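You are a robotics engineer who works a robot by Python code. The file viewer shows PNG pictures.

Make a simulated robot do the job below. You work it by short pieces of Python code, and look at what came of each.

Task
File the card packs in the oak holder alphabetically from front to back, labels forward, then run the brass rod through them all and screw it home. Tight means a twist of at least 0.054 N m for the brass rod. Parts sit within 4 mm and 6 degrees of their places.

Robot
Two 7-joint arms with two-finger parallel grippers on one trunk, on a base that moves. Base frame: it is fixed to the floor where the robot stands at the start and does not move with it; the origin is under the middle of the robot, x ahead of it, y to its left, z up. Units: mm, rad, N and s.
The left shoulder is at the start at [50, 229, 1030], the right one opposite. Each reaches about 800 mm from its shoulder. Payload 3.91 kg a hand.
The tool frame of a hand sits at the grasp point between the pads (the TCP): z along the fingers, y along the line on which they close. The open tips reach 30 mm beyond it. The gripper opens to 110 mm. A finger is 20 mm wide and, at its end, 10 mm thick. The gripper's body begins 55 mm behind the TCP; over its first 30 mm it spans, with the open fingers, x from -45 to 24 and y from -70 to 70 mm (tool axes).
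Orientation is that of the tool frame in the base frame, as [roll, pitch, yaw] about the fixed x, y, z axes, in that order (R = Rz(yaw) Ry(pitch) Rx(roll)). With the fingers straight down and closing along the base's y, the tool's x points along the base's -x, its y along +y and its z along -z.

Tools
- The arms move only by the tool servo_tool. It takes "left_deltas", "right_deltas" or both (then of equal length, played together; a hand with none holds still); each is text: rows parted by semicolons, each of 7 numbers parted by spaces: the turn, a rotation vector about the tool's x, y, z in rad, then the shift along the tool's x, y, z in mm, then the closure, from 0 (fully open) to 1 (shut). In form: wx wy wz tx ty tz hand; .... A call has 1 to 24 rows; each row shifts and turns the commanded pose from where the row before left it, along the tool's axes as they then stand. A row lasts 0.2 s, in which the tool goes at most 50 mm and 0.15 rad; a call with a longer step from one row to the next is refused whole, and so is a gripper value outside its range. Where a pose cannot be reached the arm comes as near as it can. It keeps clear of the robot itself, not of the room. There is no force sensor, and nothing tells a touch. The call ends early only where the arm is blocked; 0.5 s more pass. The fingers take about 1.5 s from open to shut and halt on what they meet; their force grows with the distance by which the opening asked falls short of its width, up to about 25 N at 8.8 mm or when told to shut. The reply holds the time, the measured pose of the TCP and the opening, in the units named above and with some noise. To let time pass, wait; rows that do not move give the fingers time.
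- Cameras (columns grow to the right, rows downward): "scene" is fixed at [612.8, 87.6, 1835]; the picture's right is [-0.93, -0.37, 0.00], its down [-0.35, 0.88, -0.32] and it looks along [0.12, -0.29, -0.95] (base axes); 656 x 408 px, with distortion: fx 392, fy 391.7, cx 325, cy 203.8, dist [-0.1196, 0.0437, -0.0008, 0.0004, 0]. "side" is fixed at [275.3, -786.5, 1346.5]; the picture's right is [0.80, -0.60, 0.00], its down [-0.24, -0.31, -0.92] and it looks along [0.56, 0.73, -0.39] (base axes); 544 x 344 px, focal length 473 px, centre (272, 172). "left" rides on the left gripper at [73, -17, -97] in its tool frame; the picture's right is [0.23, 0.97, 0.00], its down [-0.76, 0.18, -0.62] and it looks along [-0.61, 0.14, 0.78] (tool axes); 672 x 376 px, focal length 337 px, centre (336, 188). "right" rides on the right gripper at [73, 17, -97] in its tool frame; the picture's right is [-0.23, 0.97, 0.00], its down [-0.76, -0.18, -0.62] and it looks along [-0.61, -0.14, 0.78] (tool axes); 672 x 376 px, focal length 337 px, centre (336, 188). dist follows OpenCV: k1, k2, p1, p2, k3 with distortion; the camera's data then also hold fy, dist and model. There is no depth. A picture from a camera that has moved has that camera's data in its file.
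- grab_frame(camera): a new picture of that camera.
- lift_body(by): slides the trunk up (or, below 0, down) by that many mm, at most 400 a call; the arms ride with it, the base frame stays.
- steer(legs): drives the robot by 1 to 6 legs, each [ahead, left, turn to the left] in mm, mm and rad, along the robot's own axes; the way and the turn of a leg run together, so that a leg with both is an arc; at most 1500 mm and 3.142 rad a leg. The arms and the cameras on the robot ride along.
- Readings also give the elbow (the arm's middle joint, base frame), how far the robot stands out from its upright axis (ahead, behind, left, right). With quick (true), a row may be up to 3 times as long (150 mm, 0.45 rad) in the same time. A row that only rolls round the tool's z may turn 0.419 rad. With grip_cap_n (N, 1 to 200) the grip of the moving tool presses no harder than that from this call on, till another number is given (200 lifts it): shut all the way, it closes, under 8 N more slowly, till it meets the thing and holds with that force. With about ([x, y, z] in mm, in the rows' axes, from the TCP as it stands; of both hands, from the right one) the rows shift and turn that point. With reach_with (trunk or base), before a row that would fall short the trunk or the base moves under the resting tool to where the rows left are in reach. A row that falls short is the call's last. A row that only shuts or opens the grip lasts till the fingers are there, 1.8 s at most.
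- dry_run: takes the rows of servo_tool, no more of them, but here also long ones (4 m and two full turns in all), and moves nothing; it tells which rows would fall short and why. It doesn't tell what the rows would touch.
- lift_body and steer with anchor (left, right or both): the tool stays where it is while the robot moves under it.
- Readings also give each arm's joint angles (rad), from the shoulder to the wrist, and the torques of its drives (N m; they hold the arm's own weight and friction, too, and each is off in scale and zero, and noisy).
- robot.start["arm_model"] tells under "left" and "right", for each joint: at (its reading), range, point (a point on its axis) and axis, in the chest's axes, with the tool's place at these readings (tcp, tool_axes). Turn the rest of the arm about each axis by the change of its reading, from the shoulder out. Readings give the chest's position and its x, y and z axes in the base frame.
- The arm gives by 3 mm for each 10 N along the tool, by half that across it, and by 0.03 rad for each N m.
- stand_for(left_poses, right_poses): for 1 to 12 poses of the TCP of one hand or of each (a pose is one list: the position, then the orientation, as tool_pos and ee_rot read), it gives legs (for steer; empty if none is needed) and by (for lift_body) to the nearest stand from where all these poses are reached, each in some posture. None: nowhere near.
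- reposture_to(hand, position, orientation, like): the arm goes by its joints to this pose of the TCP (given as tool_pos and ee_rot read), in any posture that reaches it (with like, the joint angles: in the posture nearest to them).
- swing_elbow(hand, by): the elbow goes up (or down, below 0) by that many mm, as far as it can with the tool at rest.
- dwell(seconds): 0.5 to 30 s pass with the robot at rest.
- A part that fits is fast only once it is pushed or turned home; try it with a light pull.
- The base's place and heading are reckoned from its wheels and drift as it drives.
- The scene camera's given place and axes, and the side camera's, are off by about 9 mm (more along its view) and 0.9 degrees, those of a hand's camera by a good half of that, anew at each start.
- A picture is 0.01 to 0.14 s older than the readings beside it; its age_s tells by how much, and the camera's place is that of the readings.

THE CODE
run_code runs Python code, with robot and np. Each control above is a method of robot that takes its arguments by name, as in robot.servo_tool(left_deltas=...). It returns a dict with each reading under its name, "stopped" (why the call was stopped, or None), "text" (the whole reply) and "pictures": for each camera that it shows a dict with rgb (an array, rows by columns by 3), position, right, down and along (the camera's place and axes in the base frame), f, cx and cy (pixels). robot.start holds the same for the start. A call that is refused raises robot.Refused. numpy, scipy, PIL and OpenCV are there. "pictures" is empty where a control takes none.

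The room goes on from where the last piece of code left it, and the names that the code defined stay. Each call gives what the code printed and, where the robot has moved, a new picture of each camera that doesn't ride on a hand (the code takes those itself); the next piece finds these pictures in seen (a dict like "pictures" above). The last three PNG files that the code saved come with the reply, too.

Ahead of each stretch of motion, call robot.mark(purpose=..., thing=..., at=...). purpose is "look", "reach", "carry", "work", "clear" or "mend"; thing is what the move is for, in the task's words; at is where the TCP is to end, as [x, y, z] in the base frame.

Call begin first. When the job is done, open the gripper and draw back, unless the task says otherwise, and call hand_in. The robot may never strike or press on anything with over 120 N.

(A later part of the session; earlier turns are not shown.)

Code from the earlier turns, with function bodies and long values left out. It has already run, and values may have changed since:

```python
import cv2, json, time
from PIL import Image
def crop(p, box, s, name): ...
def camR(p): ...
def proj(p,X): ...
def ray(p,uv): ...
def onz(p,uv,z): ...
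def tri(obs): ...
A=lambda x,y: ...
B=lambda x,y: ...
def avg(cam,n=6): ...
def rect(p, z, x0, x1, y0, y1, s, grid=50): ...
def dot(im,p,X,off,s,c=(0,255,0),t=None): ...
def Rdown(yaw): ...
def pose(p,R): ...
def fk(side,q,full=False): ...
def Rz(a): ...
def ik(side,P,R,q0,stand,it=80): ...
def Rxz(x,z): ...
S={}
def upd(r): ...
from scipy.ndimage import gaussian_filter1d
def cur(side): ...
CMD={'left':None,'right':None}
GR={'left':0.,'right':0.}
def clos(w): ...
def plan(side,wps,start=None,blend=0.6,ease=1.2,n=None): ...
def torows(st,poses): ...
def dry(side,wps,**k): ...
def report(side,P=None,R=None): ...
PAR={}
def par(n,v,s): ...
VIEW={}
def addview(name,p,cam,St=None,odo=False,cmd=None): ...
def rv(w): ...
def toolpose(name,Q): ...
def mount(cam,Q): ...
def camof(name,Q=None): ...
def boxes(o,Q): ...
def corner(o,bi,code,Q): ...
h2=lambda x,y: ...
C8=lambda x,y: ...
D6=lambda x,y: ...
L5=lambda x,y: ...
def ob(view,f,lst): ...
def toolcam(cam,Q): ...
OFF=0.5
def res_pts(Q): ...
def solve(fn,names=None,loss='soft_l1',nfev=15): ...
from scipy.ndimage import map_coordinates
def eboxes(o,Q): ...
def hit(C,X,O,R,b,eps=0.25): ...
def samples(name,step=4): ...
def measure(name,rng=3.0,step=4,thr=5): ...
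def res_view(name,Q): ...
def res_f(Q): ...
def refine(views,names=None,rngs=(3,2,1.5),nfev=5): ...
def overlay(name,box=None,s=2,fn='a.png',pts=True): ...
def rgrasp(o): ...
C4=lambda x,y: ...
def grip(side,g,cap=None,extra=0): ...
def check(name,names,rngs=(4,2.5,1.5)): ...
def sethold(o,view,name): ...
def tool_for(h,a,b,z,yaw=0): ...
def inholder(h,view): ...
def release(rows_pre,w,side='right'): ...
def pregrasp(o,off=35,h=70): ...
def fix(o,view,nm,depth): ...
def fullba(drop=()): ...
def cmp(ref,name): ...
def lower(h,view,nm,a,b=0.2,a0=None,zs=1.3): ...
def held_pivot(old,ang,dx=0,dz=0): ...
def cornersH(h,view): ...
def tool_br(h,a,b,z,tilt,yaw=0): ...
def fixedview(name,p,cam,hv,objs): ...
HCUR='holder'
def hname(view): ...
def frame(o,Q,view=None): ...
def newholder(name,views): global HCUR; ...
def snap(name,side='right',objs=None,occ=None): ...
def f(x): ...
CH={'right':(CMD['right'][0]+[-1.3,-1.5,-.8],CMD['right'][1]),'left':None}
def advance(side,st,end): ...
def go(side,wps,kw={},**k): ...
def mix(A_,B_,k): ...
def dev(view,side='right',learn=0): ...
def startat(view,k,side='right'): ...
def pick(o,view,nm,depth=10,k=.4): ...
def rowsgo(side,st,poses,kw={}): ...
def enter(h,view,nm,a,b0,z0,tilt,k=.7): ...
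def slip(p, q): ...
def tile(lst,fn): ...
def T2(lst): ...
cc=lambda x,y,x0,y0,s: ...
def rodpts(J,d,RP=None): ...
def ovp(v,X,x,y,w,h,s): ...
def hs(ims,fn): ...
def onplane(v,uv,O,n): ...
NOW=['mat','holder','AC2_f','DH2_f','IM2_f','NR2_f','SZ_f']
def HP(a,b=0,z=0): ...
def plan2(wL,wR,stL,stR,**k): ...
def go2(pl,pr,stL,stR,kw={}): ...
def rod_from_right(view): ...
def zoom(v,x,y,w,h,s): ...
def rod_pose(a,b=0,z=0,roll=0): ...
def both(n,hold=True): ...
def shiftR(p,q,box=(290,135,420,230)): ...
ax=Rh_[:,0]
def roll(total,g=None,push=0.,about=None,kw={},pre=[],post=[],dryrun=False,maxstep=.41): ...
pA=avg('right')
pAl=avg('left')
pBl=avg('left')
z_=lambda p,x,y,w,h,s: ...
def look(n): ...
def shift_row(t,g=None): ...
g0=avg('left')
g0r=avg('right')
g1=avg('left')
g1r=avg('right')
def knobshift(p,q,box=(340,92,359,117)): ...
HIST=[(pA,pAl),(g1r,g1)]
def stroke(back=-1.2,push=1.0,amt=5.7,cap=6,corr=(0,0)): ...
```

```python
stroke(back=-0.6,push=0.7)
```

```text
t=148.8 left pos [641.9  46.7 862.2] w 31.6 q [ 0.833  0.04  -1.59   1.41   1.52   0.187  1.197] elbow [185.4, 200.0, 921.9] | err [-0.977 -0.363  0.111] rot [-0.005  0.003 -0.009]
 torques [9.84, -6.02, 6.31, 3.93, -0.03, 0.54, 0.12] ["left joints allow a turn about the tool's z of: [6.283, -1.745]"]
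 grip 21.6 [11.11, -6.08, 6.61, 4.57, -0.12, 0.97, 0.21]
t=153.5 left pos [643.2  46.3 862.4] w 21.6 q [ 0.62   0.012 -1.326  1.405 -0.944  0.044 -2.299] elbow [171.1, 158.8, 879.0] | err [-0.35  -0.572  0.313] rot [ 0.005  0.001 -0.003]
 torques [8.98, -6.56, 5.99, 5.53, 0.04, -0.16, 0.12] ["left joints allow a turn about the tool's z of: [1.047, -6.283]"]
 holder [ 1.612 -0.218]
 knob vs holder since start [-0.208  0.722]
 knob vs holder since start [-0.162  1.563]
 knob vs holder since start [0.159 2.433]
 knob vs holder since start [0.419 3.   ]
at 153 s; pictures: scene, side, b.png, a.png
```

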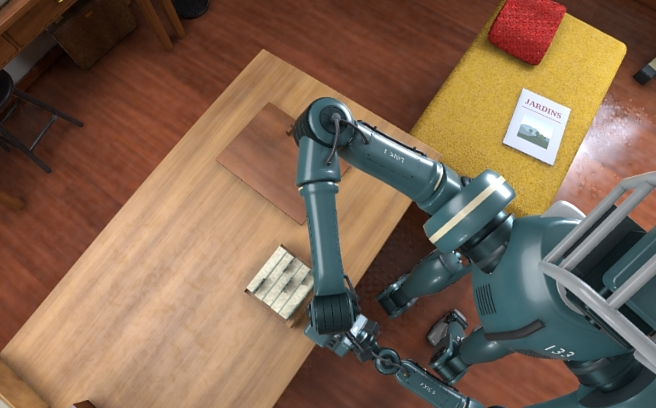

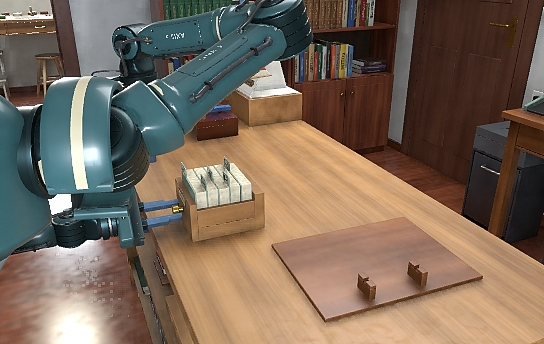

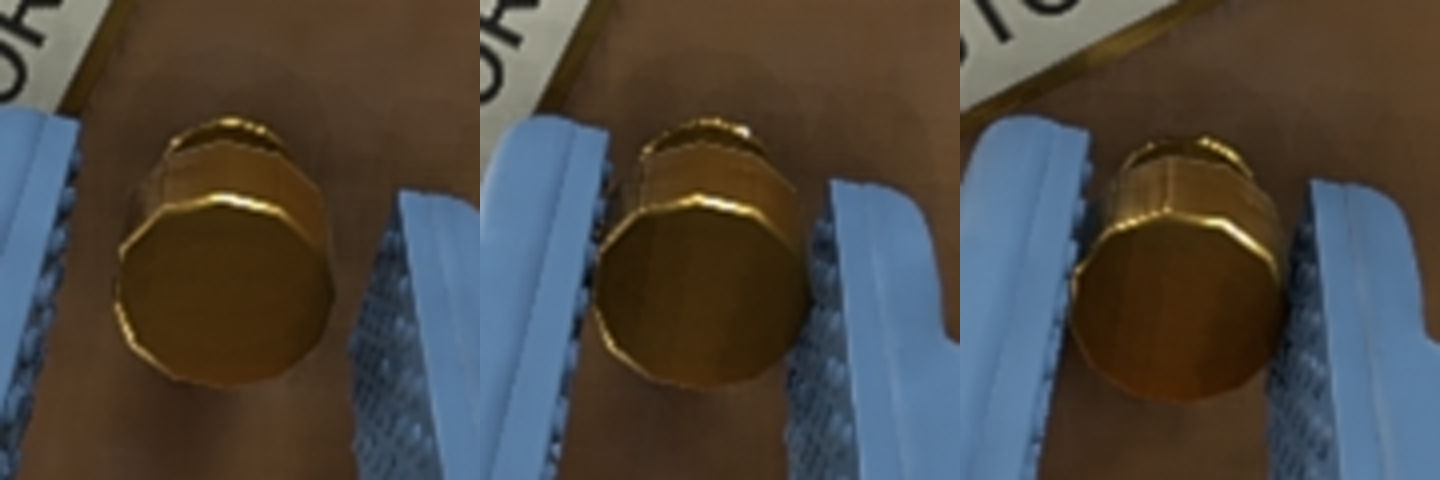

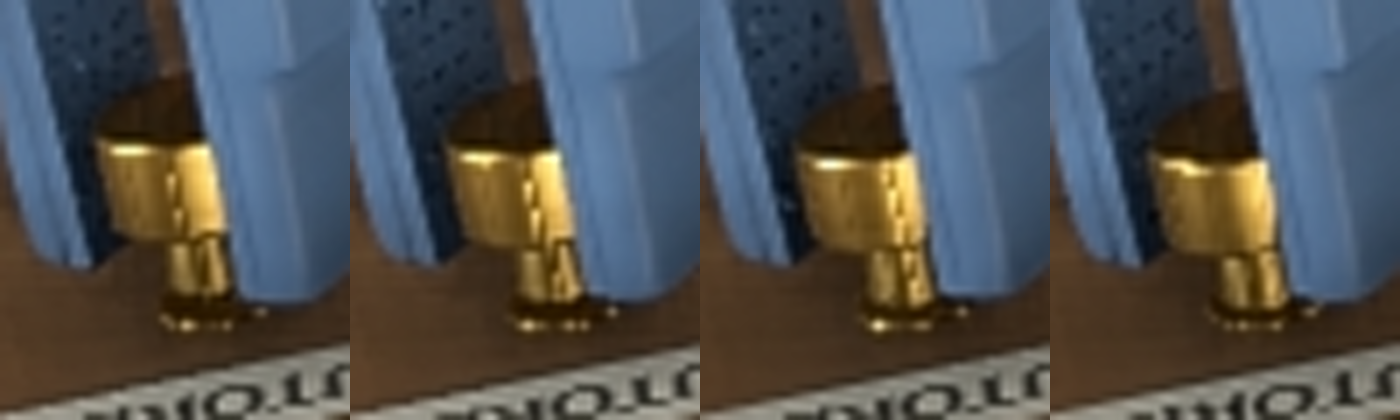

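```python
def facet(p,c0=None,zk=15.,show=False):
    tc=toolcam('left',PAR);im=p['rgb'].astype(float)
    if c0 is None: c0=np.zeros(2)
    ang=np.radians(np.arange(0,360,2.));c=np.array(c0,float);r0=10.6
    for rng in(2.5,1.5,.9,.9):
        rr=np.arange(r0-rng,r0+rng,.05)
        X=np.stack([c[0]+np.cos(ang)[:,None]*rr,c[1]+np.sin(ang)[:,None]*rr,np.full((len(ang),len(rr)),zk)],-1)
        uv=(proj(tc,X.reshape(-1,3))-OFF).reshape(len(ang),len(rr),2)
        pr=np.stack([map_coordinates(im[...,k],[uv[...,1],uv[...,0]],order=3) for k in range(3)],-1)
        g=np.linalg.norm(gaussian_filter1d(pr,3,axis=1,order=1),axis=-1)
        gs=gaussian_filter1d(pr.sum(-1),3,axis=1,order=1)
        e=rr[gs.argmax(1)];w=gs.max(1);w=np.minimum(w/np.median(w),1.5)
        A_=np.stack([np.ones_like(ang),np.cos(ang),np.sin(ang),np.cos(12*ang),np.sin(12*ang),np.cos(2*ang),np.sin(2*ang)],1)
        ww=w.copy()
        for it in range(6):
            x=np.linalg.lstsq(A_*ww[:,None],e*ww,rcond=None)[0];res=e-A_@x;ww=w/np.sqrt(1+(res/.15)**2)
        c=c+x[1:3];r0=x[0]
    return c.round(2),round(r0,2),round(float(np.degrees(np.arctan2(x[4],x[3]))/12),1),round(float(np.hypot(x[3],x[4])),3)
for h in HIST: print(facet(h[1]))
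print('open',facet(pBl,(-1,-2)))
r=roll(0.25);t1=avg('left');t1r=avg('right');print(facet(t1))
hs([z_(HIST[-1][1],285,95,85,85,8),z_(t1,285,95,85,85,8)],'b.png')
hs([z_(HIST[-1][0],330,80,50,60,10),z_(t1r,330,80,50,60,10)],'a.png')
```

```text
(array([ 1.68, -0.13]), np.float64(10.26), 13.5, 0.166)
(array([-1.7 ,  0.12]), np.float64(10.34), 2.8, 0.136)
(array([-0.98, -0.03]), np.float64(10.21), -2.6, 0.131)
(array([-0.28, -0.5 ]), np.float64(10.4), -10.0, 0.088)
(array([-0.48, -0.46]), np.float64(10.38), 12.1, 0.133)
open (array([-1.34, -1.33]), np.float64(10.53), 13.3, 0.154)
t=154.2 left pos [643.2  46.5 862.4] w 21.6 q [ 0.606  0.007 -1.307  1.401 -1.075  0.065 -2.433] elbow [165.3, 151.5, 878.6] | err [-0.35  -0.372  0.313] rot [ 0.003  0.    -0.007]
 torques [9.5, -6.21, 6.29, 4.81, 0.04, -0.65, 0.05] ["left joints allow a turn about the tool's z of: [0.873, -6.283]"]
(array([-0.19, -0.07]), np.float64(10.2), 13.5, 0.094)
at 154 s; pictures: scene, side, b.png, a.png
```

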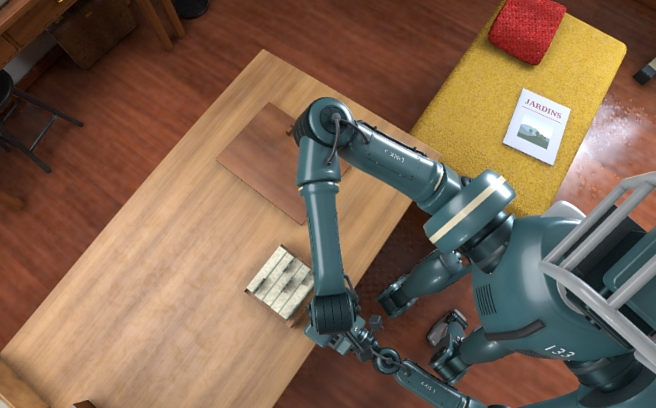

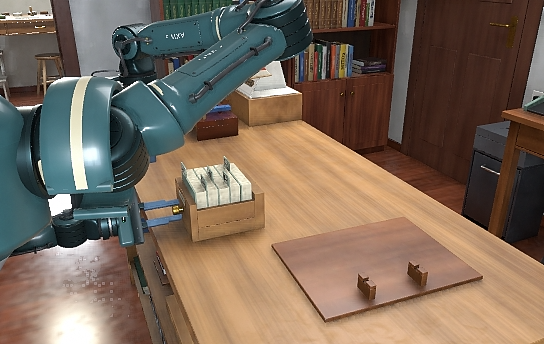

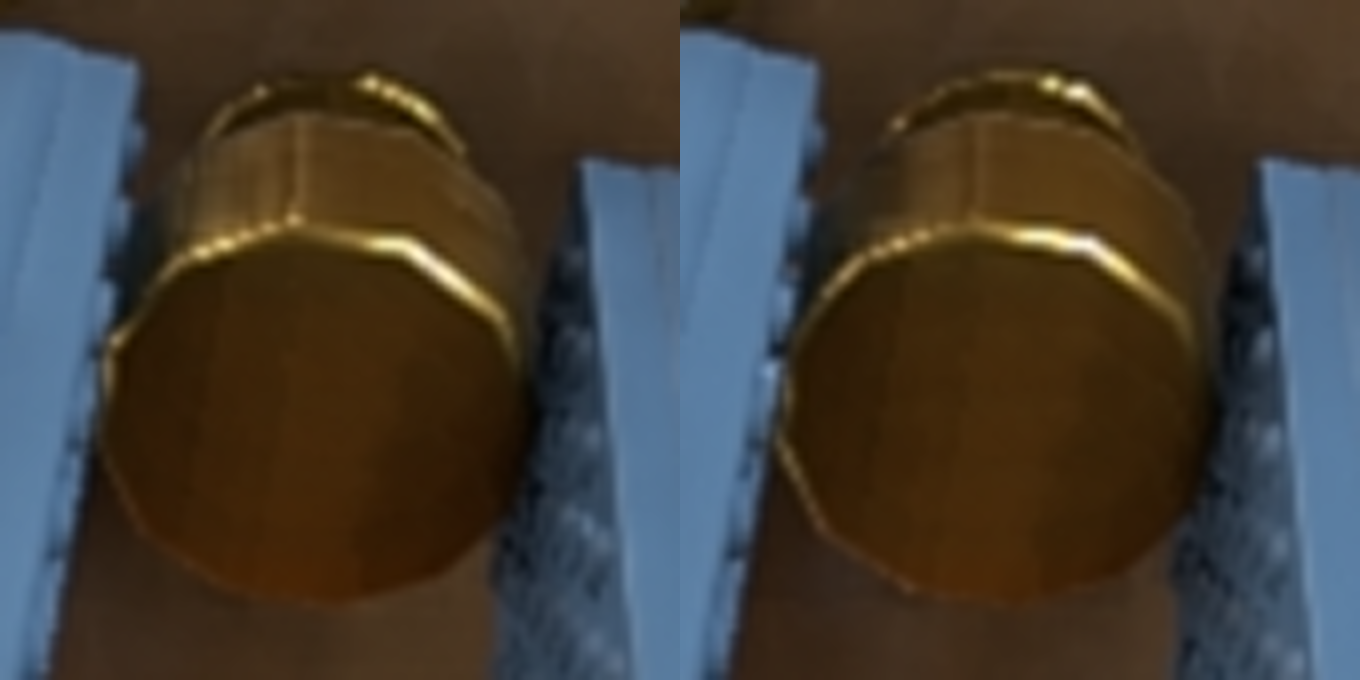

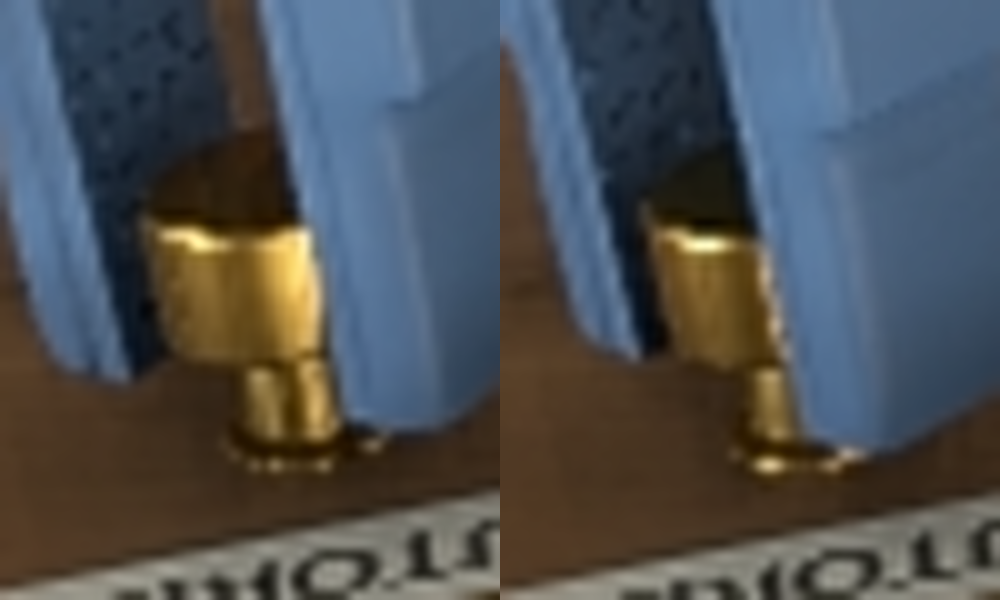

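```python
def stroke2(back,push,amt_back,amt,cap=6):
    go_=clos(31)
    r=roll(-amt_back,g=go_,pre=['0 0 0 0 0 0 %.4f'%go_,shift_row([0,0,back],go_)])
    o=avg('left');print(' open',facet(o))
    r=upd(robot.servo_tool(left_deltas='0 0 0 0 0 0 1',grip_cap_n=cap));GR['left']=1.
    print(' grip',S['left_width'],S['left_joint torques']);a=avg('left');print(' gripped',facet(a))
    r=roll(amt,pre=[shift_row([0,0,push])])
    b=avg('left');br=avg('right');HIST.append((br,b));print(' end',facet(b))
    print(' holder',shiftR(VIEW['r47']['p'],br))
    for k in range(1,len(HIST)): print(' knob vs holder since start',knobshift(HIST[0][0],HIST[k][0])-shiftR(HIST[0][0],HIST[k][0]))
    return o,a,b,br
o,a,b,br=stroke2(-0.4,0.5,5.7,5.45)
r=roll(0.25);t1=avg('left');t1r=avg('right');print(facet(t1))
hs([z_(b,285,95,85,85,8),z_(t1,285,95,85,85,8)],'b.png')
hs([z_(HIST[-2][0],330,80,50,60,10),z_(br,330,80,50,60,10),z_(t1r,330,80,50,60,10)],'a.png')
```

```text
t=158.4 left pos [643.9  46.7 862.6] w 31.1 q [ 0.812  0.037 -1.567  1.401  1.482  0.171  0.962] elbow [180.7, 198.1, 915.7] | err [ 0.734 -0.281  0.512] rot [-0.009  0.003 -0.004]
 torques [10.34, -6.52, 5.94, 3.93, -0.11, 0.72, 0.21] ["left joints allow a turn about the tool's z of: [6.283, -2.094]"]
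 open (array([ 0.96, -0.42]), np.float64(10.1), 8.6, 0.14)
 grip 21.3 [9.88, -5.5, 5.75, 4.2, -0.07, 0.62, 0.15]
 gripped (array([-0.09,  0.06]), np.float64(10.25), 8.5, 0.131)
t=163.0 left pos [643.3  46.  862.4] w 21.4 q [ 0.602  0.007 -1.307  1.403 -1.072  0.058 -2.189] elbow [166.7, 156.8, 878.3] | err [-0.347 -0.844  0.313] rot [-0.    -0.    -0.002]
 torques [8.7, -7.6, 4.63, 5.51, 0.09, 0.06, 0.08] ["left joints allow a turn about the tool's z of: [1.047, -6.283]"]
 end (array([ 0.21, -0.72]), np.float64(10.43), 6.3, 0.161)
 holder [ 2.482 -0.141]
 knob vs holder since start [-0.208  0.722]
 knob vs holder since start [-0.162  1.563]
 knob vs holder since start [0.159 2.433]
 knob vs holder since start [0.419 3.   ]
 knob vs holder since start [0.144 3.499]
t=163.8 left pos [643.7  46.4 862.3] w 21.6 q [ 0.588  0.002 -1.286  1.4   -1.192  0.073 -2.327] elbow [168.4, 151.0, 876.6] | err [ 0.053 -0.444  0.213] rot [-0.009  0.004 -0.001]
 torques [9.1, -7.63, 4.85, 5.19, -0.02, -0.25, 0.05] ["left joints allow a turn about the tool's z of: [0.873, -6.283]"]
(array([ 0.93, -0.17]), np.float64(10.15), -9.5, 0.18)
at 164 s; pictures: scene, side, b.png, a.png
```

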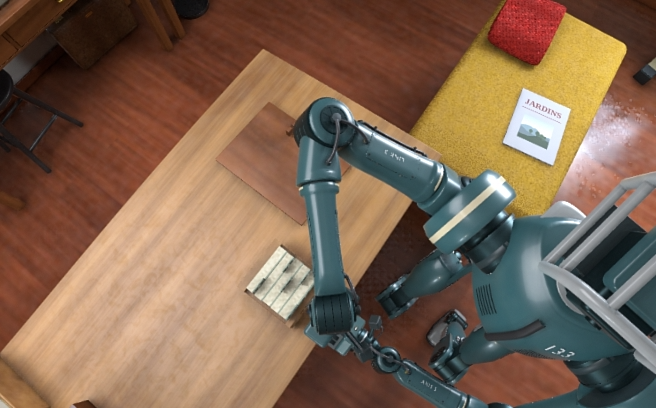

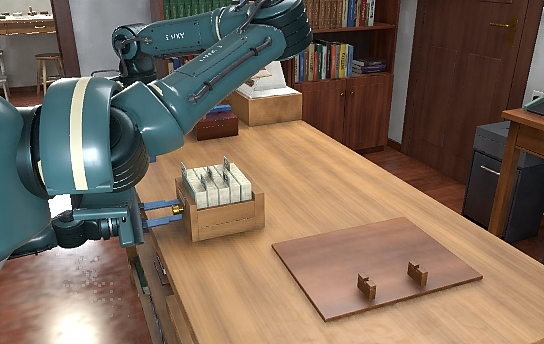

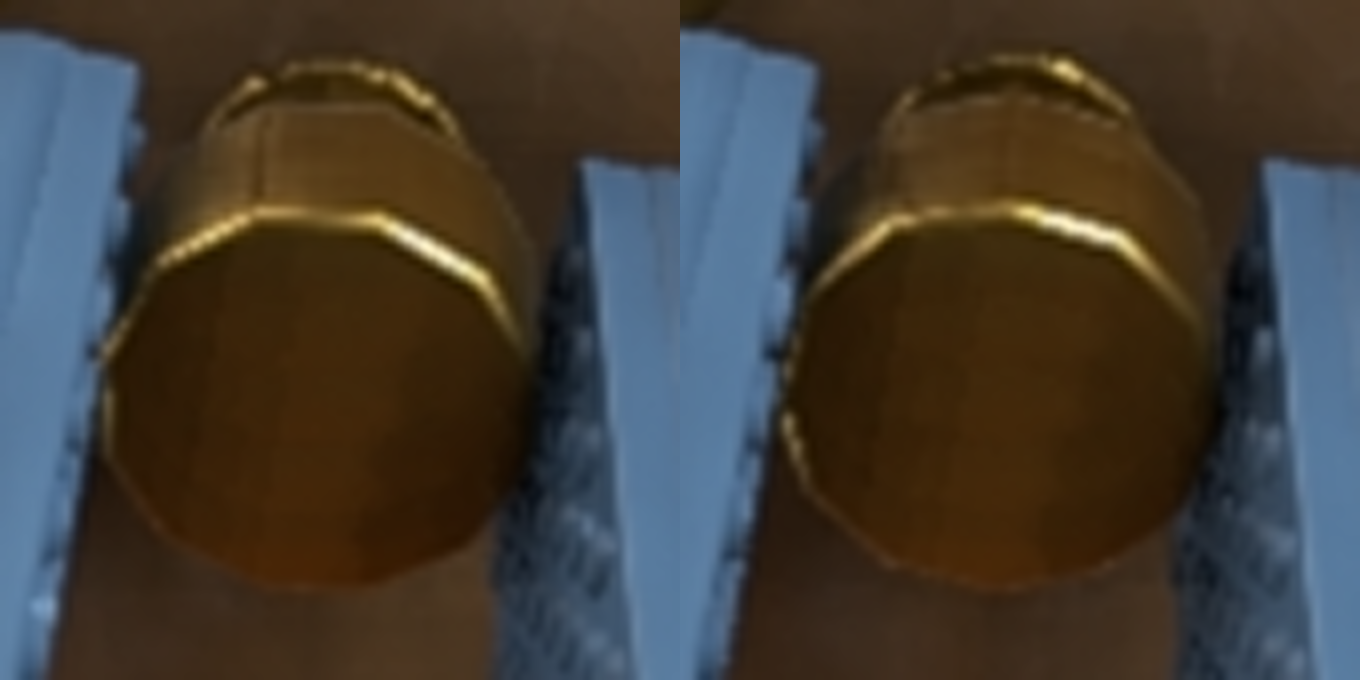

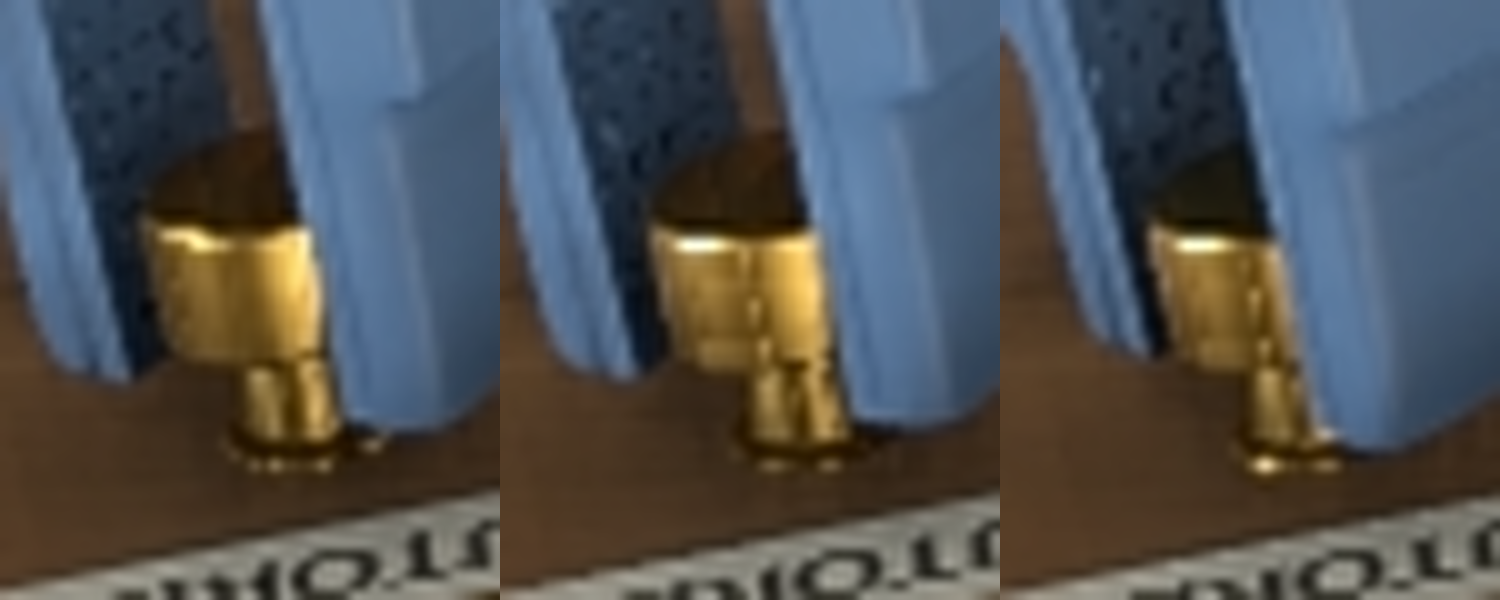

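```python
r=upd(robot.servo_tool(left_deltas='0 0 0 0 0 0 1',grip_cap_n=11));print(S['left_width'],S['left_joint torques'])
u0=avg('left');u0r=avg('right');print(facet(u0))
r=roll(0.35,maxstep=.2);u1=avg('left');u1r=avg('right');print(facet(u1))
print('holder',shiftR(u0r,u1r))
hs([z_(u0,285,95,85,85,8),z_(u1,285,95,85,85,8)],'b.png')
hs([z_(u0r,330,80,50,60,10),z_(u1r,330,80,50,60,10)],'a.png')
```

```text
21.0 [9.01, -7.16, 4.81, 5.22, 0.08, -0.22, 0.11]
(array([ 0.83, -0.12]), np.float64(10.17), -10.1, 0.16)
t=165.2 left pos [643.7  46.1 862.1] w 21.2 q [ 0.574 -0.003 -1.271  1.407 -1.36   0.082 -2.531] elbow [164.2, 145.2, 871.8] | err [ 0.053 -0.744  0.013] rot [-0.005  0.003  0.   ]
 torques [9.07, -7.58, 4.32, 5.4, -0.08, -0.18, 0.1] ["left joints allow a turn about the tool's z of: [0.524, -6.283]"]
(array([-0.16,  0.02]), np.float64(10.22), -1.2, 0.124)
holder [-0.136  0.038]
at 165 s; pictures: scene, side, b.png, a.png
```

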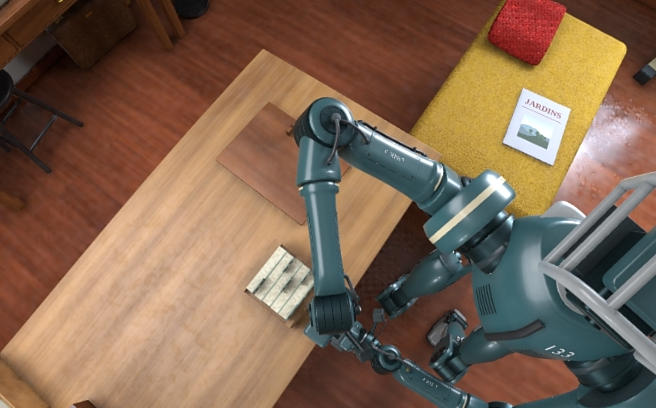

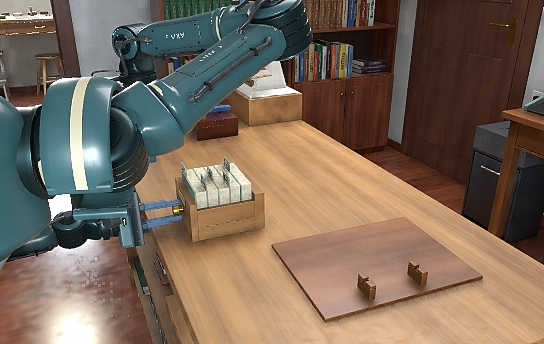

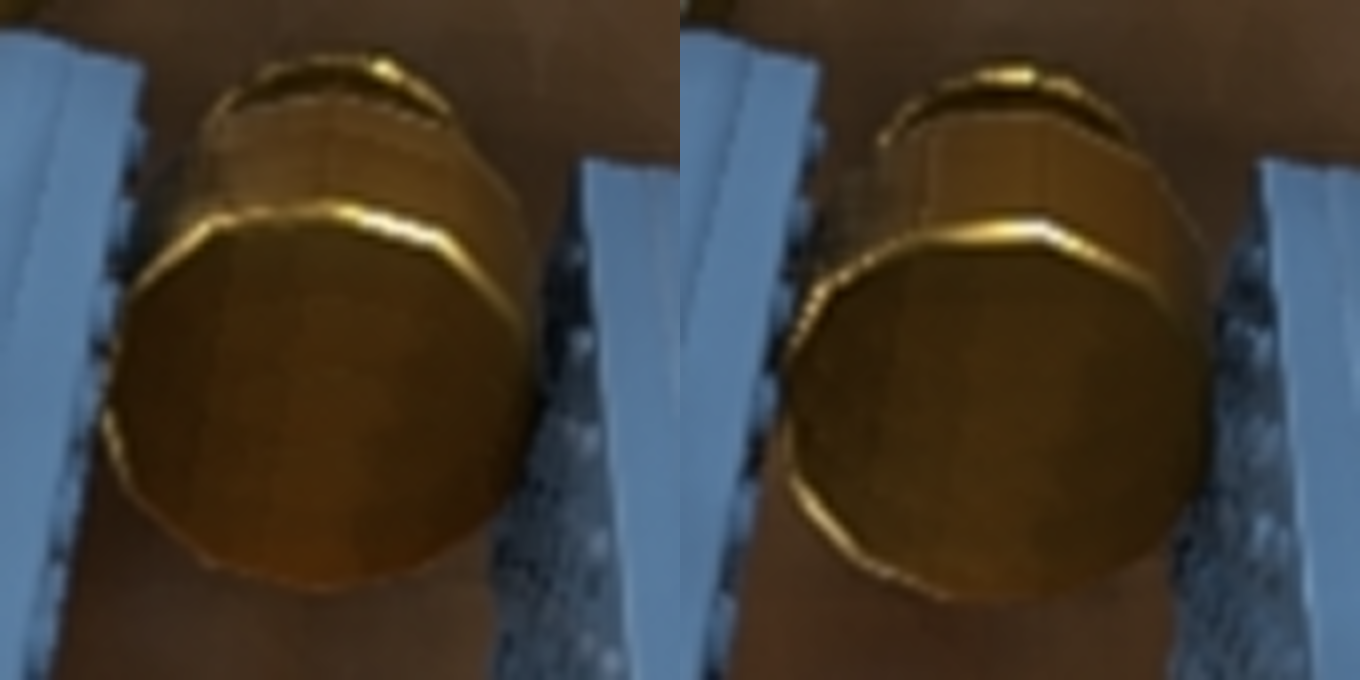

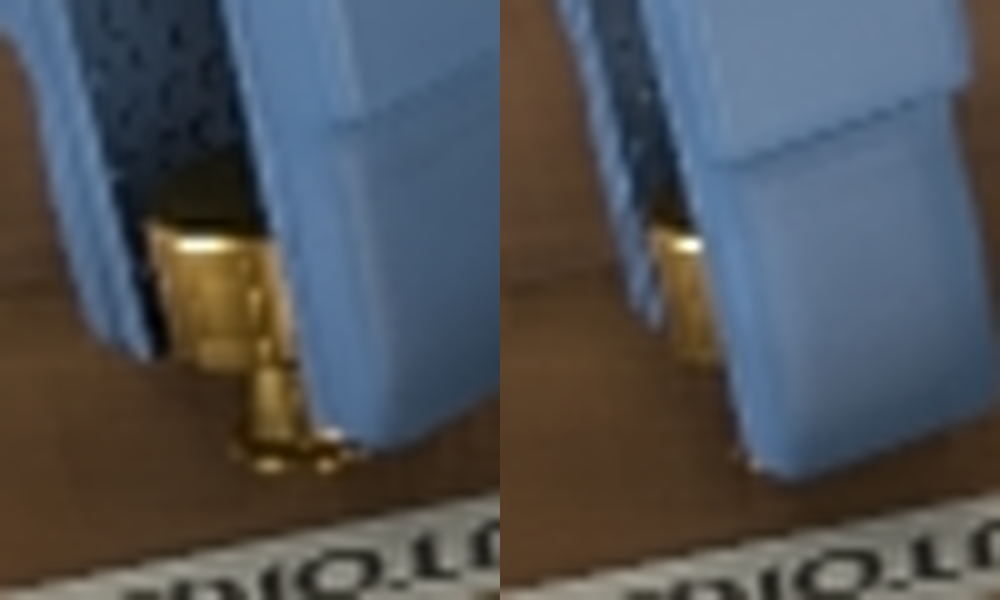

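```python
P0_,R0_=cur('left');T0=np.array(S['left_joint torques'])
r=upd(robot.servo_tool(left_deltas='; '.join([shift_row([0,0,-1.8]),shift_row([0,0,-1.8])])))
report('left',*CMD['left']);T1=np.array(S['left_joint torques']);print(T0,T1)
w1=avg('left');w1r=avg('right');print(facet(w1),'holder',shiftR(u1r,w1r))
print('hand moved',R0_.T@(cur('left')[0]-P0_),R0_.T@(w1['position']-u1['position']))
q=np.array(S['left_joint angles']);p_,r_,pts,axs=fk('left',q,True);Jz=np.cross(axs,p_-pts)@r_[:,2]/1000;print('Nm per N along the tool',Jz)
free=np.array([9.3,-5.9,5.2,5.0]);print('axial force change',((T1-T0)[:4]@Jz[:4])/(Jz[:4]@Jz[:4]),' vs free',((T1[:4]-free)@Jz[:4])/(Jz[:4]@Jz[:4]))
hs([z_(u1,285,95,85,85,8),z_(w1,285,95,85,85,8)],'b.png')
hs([z_(u1r,330,80,50,60,10),z_(w1r,330,80,50,60,10)],'a.png')
```

```text
t=165.8 left pos [642.6  46.3 862.5] w 20.9 q [ 0.579  0.005 -1.279  1.414 -1.36   0.075 -2.522] elbow [163.8, 146.5, 874.8] | err [ 2.417 -1.527  0.405] rot [-0.003  0.005 -0.001]
[ 9.07 -7.58  4.32  5.4  -0.08 -0.18  0.1 ] [ 8.5  -4.13  4.62  5.11  0.09 -0.38  0.16]
(array([-0.14, -0.03]), np.float64(10.2), -1.4, 0.123) holder [-0.338 -1.711]
hand moved [ 0.212 -0.351 -1.114] [ 0.306 -0.84  -2.064]
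Nm per N along the tool [ 0.068 -0.322 -0.023  0.025  0.     0.     0.   ]
axial force change -10.63658533540594  vs free -5.559645179015988
at 166 s; pictures: scene, side, b.png, a.png
```

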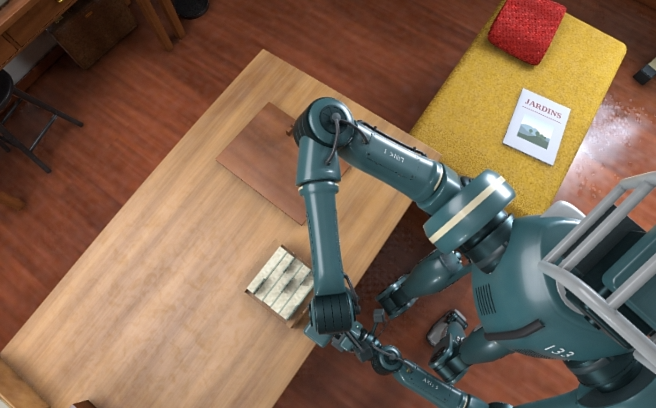

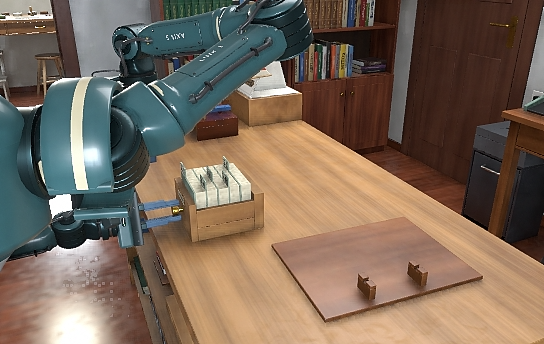

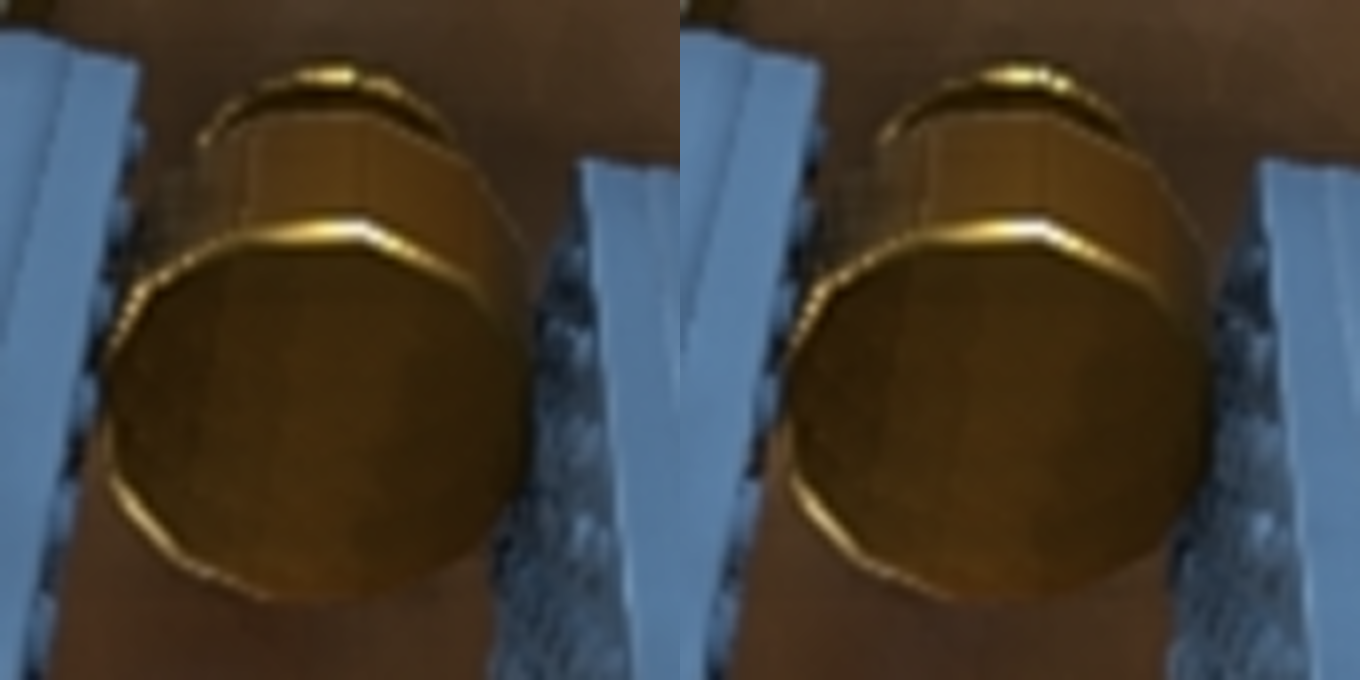

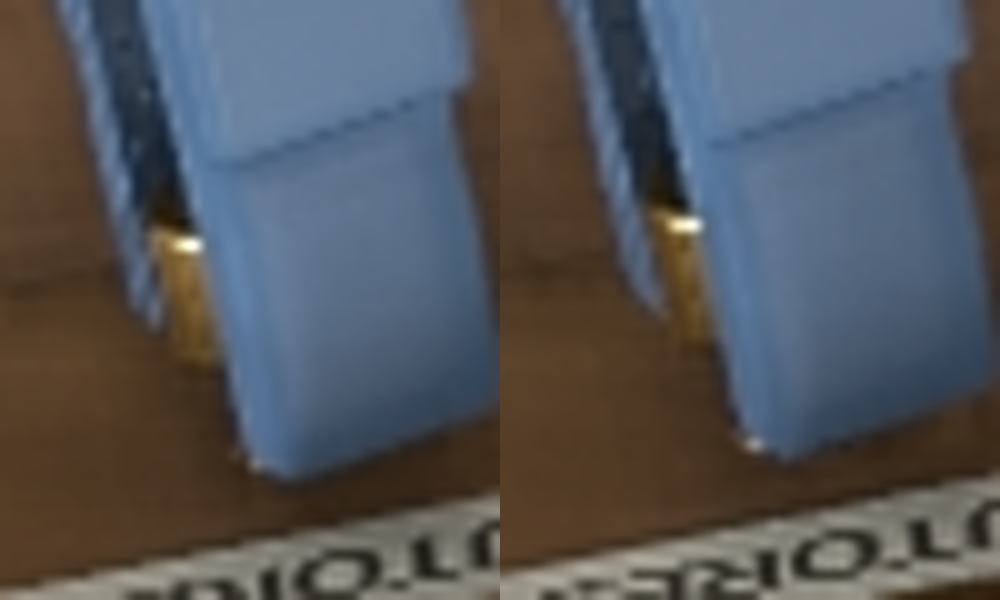

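```python
st=CMD['left'];Pe=st[0]+st[1]@[0,0,-85]
robot.mark(purpose='clear',thing='brass rod',at=Pe.round().tolist())
r=upd(robot.servo_tool(left_deltas='0 0 0 0 0 0 %.4f'%clos(34),grip_cap_n=200));GR['left']=clos(34)
r=go('left',[(st[0]+st[1]@[0,0,-45],st[1],clos(36),22),(Pe,st[1],clos(80),25)],start=st)
newholder('holder_end',[]);snap('rend',objs=NOW[1:]);snap('lend','left',objs=NOW[1:])
sde=avg('side');sce=avg('scene');addview('sde',sde,'side');addview('sce',sce,'scene')
for n in('sde','sce'): VIEW[n]['objs']=NOW[1:];VIEW[n]['H']=HCUR
PAR[HCUR][:2]-=1.5*ax[:2]
SD=refine(['rend','lend','sde','sce'],['v_rend','v_lend',HCUR]+NOW[2:],rngs=(3,2,1.5))
for n in [HCUR,'holder']+NOW[2:]: print(n,PAR[n])
Image.fromarray(np.vstack([cv2.rotate(z_(VIEW['rend']['p'],250,60,240,200,4),cv2.ROTATE_180)])).save('a.png')
Image.fromarray(z_(sde,130,140,160,115,7)).save('b.png')
Image.fromarray(z_(VIEW['lend']['p'],0,0,672,376,2)).save('c.png')
```

```text
t=167.9 left pos [558.5  72.  862.1] w 79.9 q [ 0.559  0.295 -1.314  1.712 -1.367  0.042 -2.456] elbow [82.5, 187.1, 878.5] | err [ 0.092  0.982 -0.179] rot [-0.006  0.005 -0.006]
rend meas-cmd [-0.469 -0.324  1.273] [-0.001  0.002 -0.002]
lend meas-cmd [-0.431  0.948  1.104] [-0.005  0.004 -0.007]
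rend 248 med px 0.11; lend 43 med px 0.13; sde 84 med px 0.16; sce 44 med px 0.13; 
holder_end [677.908  36.333  -0.283]
holder [679.411  34.951  -0.257]
AC2_f [26.369  0.029  0.006]
DH2_f [50.825 -0.291  0.007]
IM2_f [74.514 -1.153 -0.004]
NR2_f [99.027  0.258  0.001]
SZ_f [123.275  -0.77   -0.01 ]
at 168 s; pictures: scene, side, a.png, b.png, c.png
```

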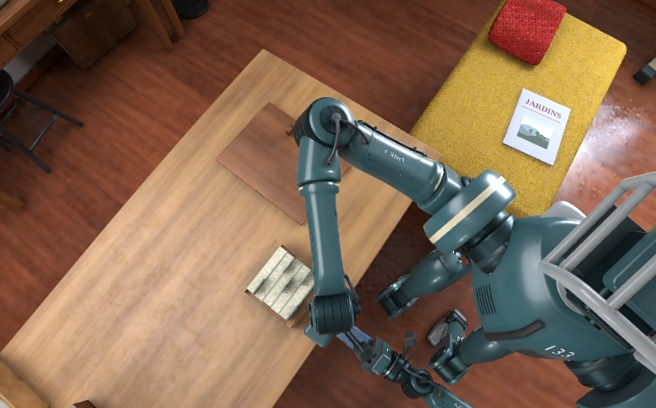

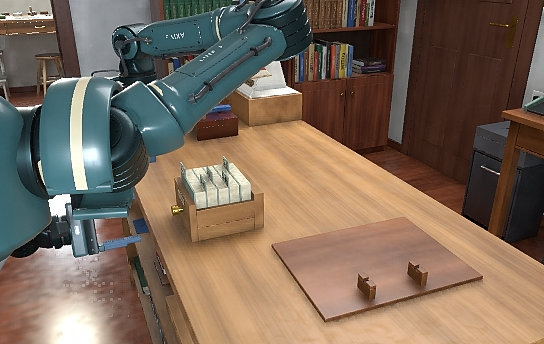

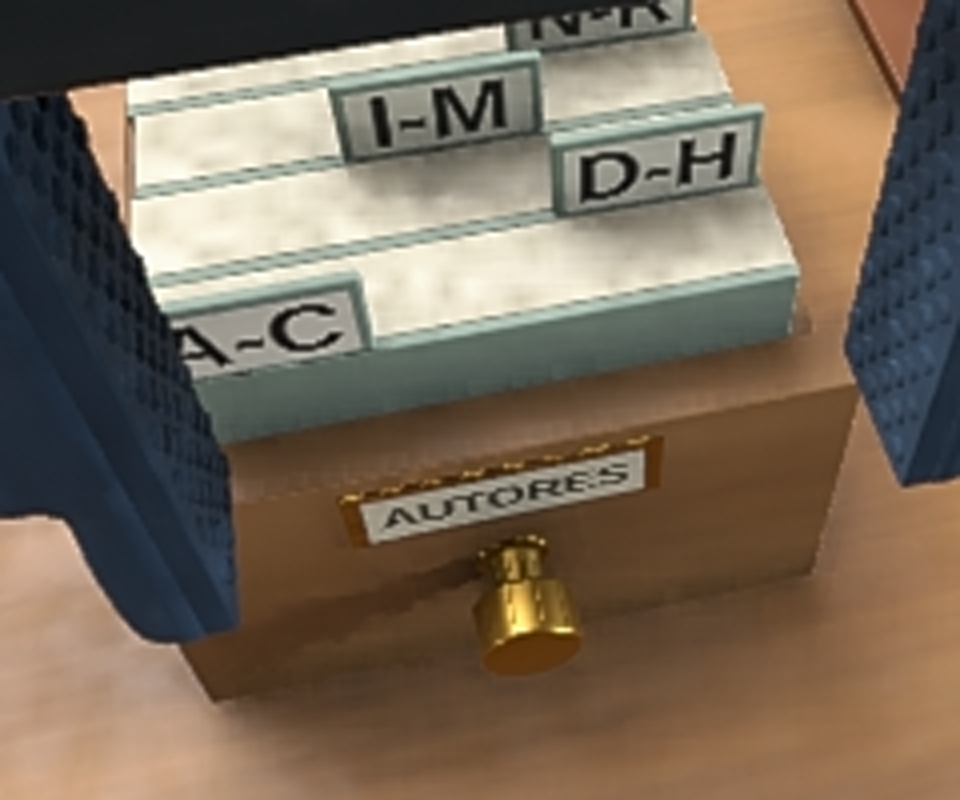

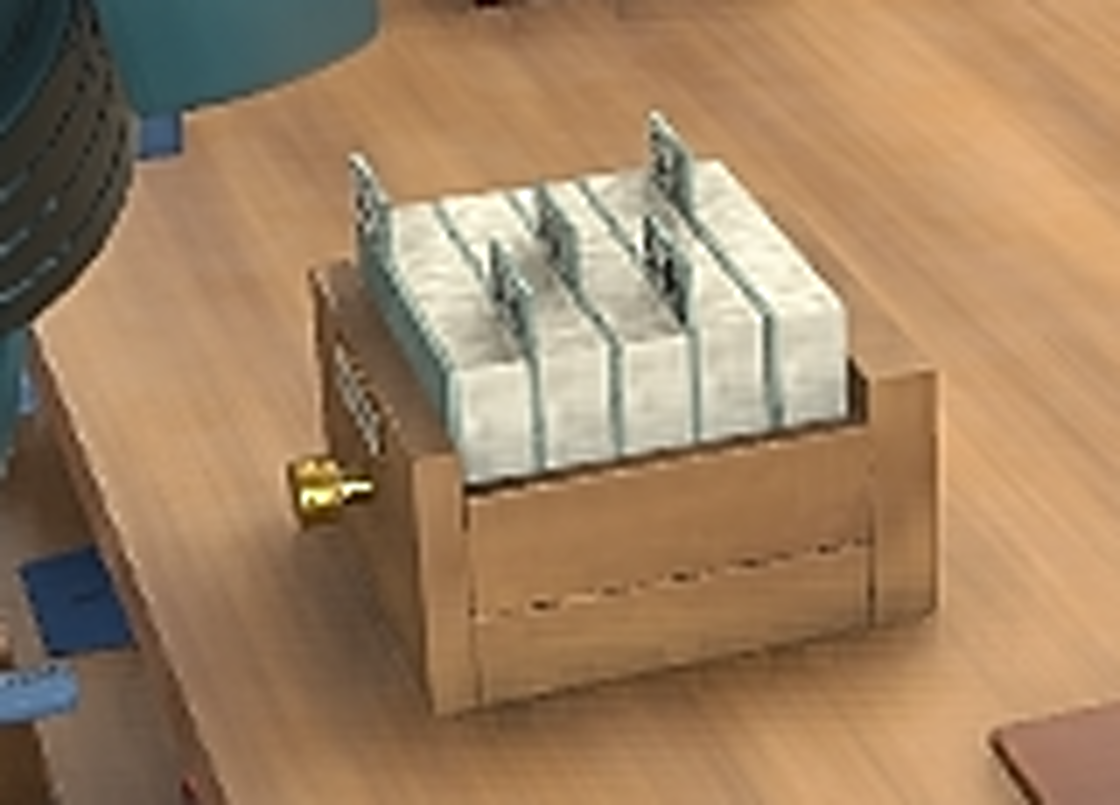

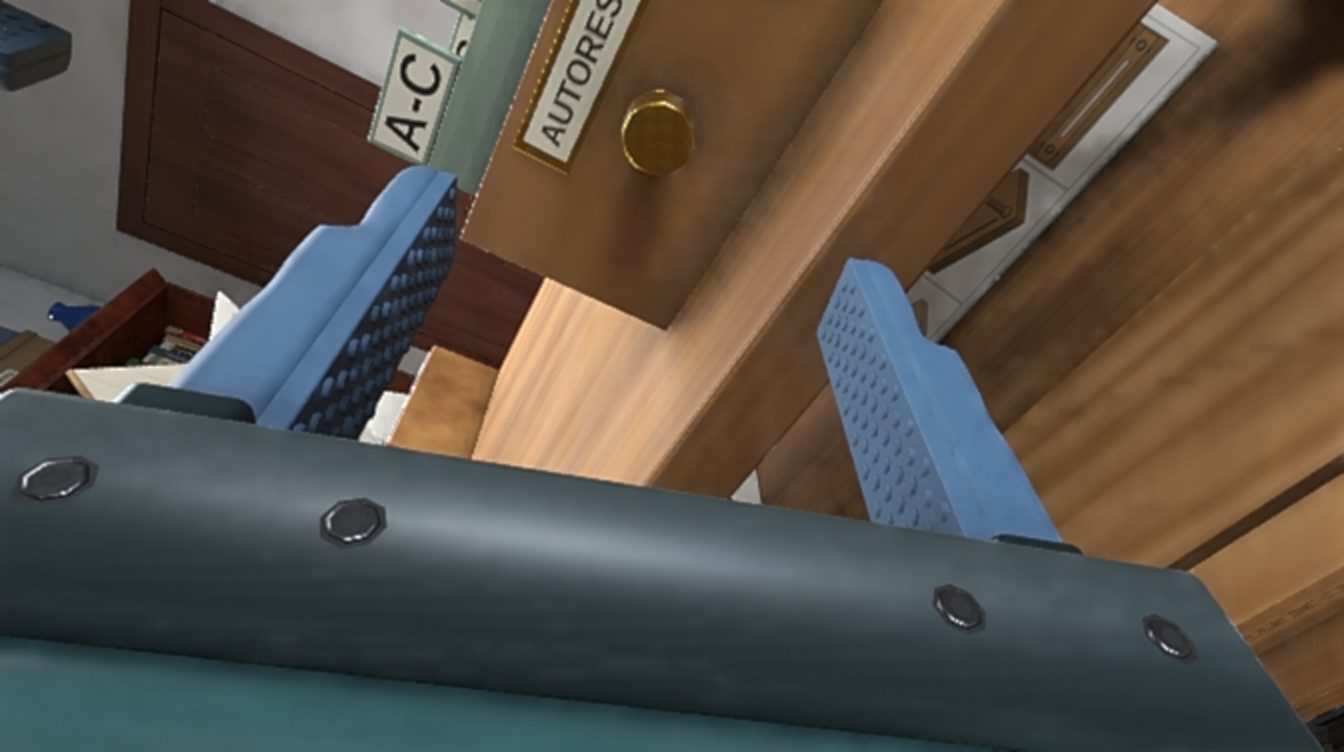

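Request:
hand_in()

```text
Handed in.
```

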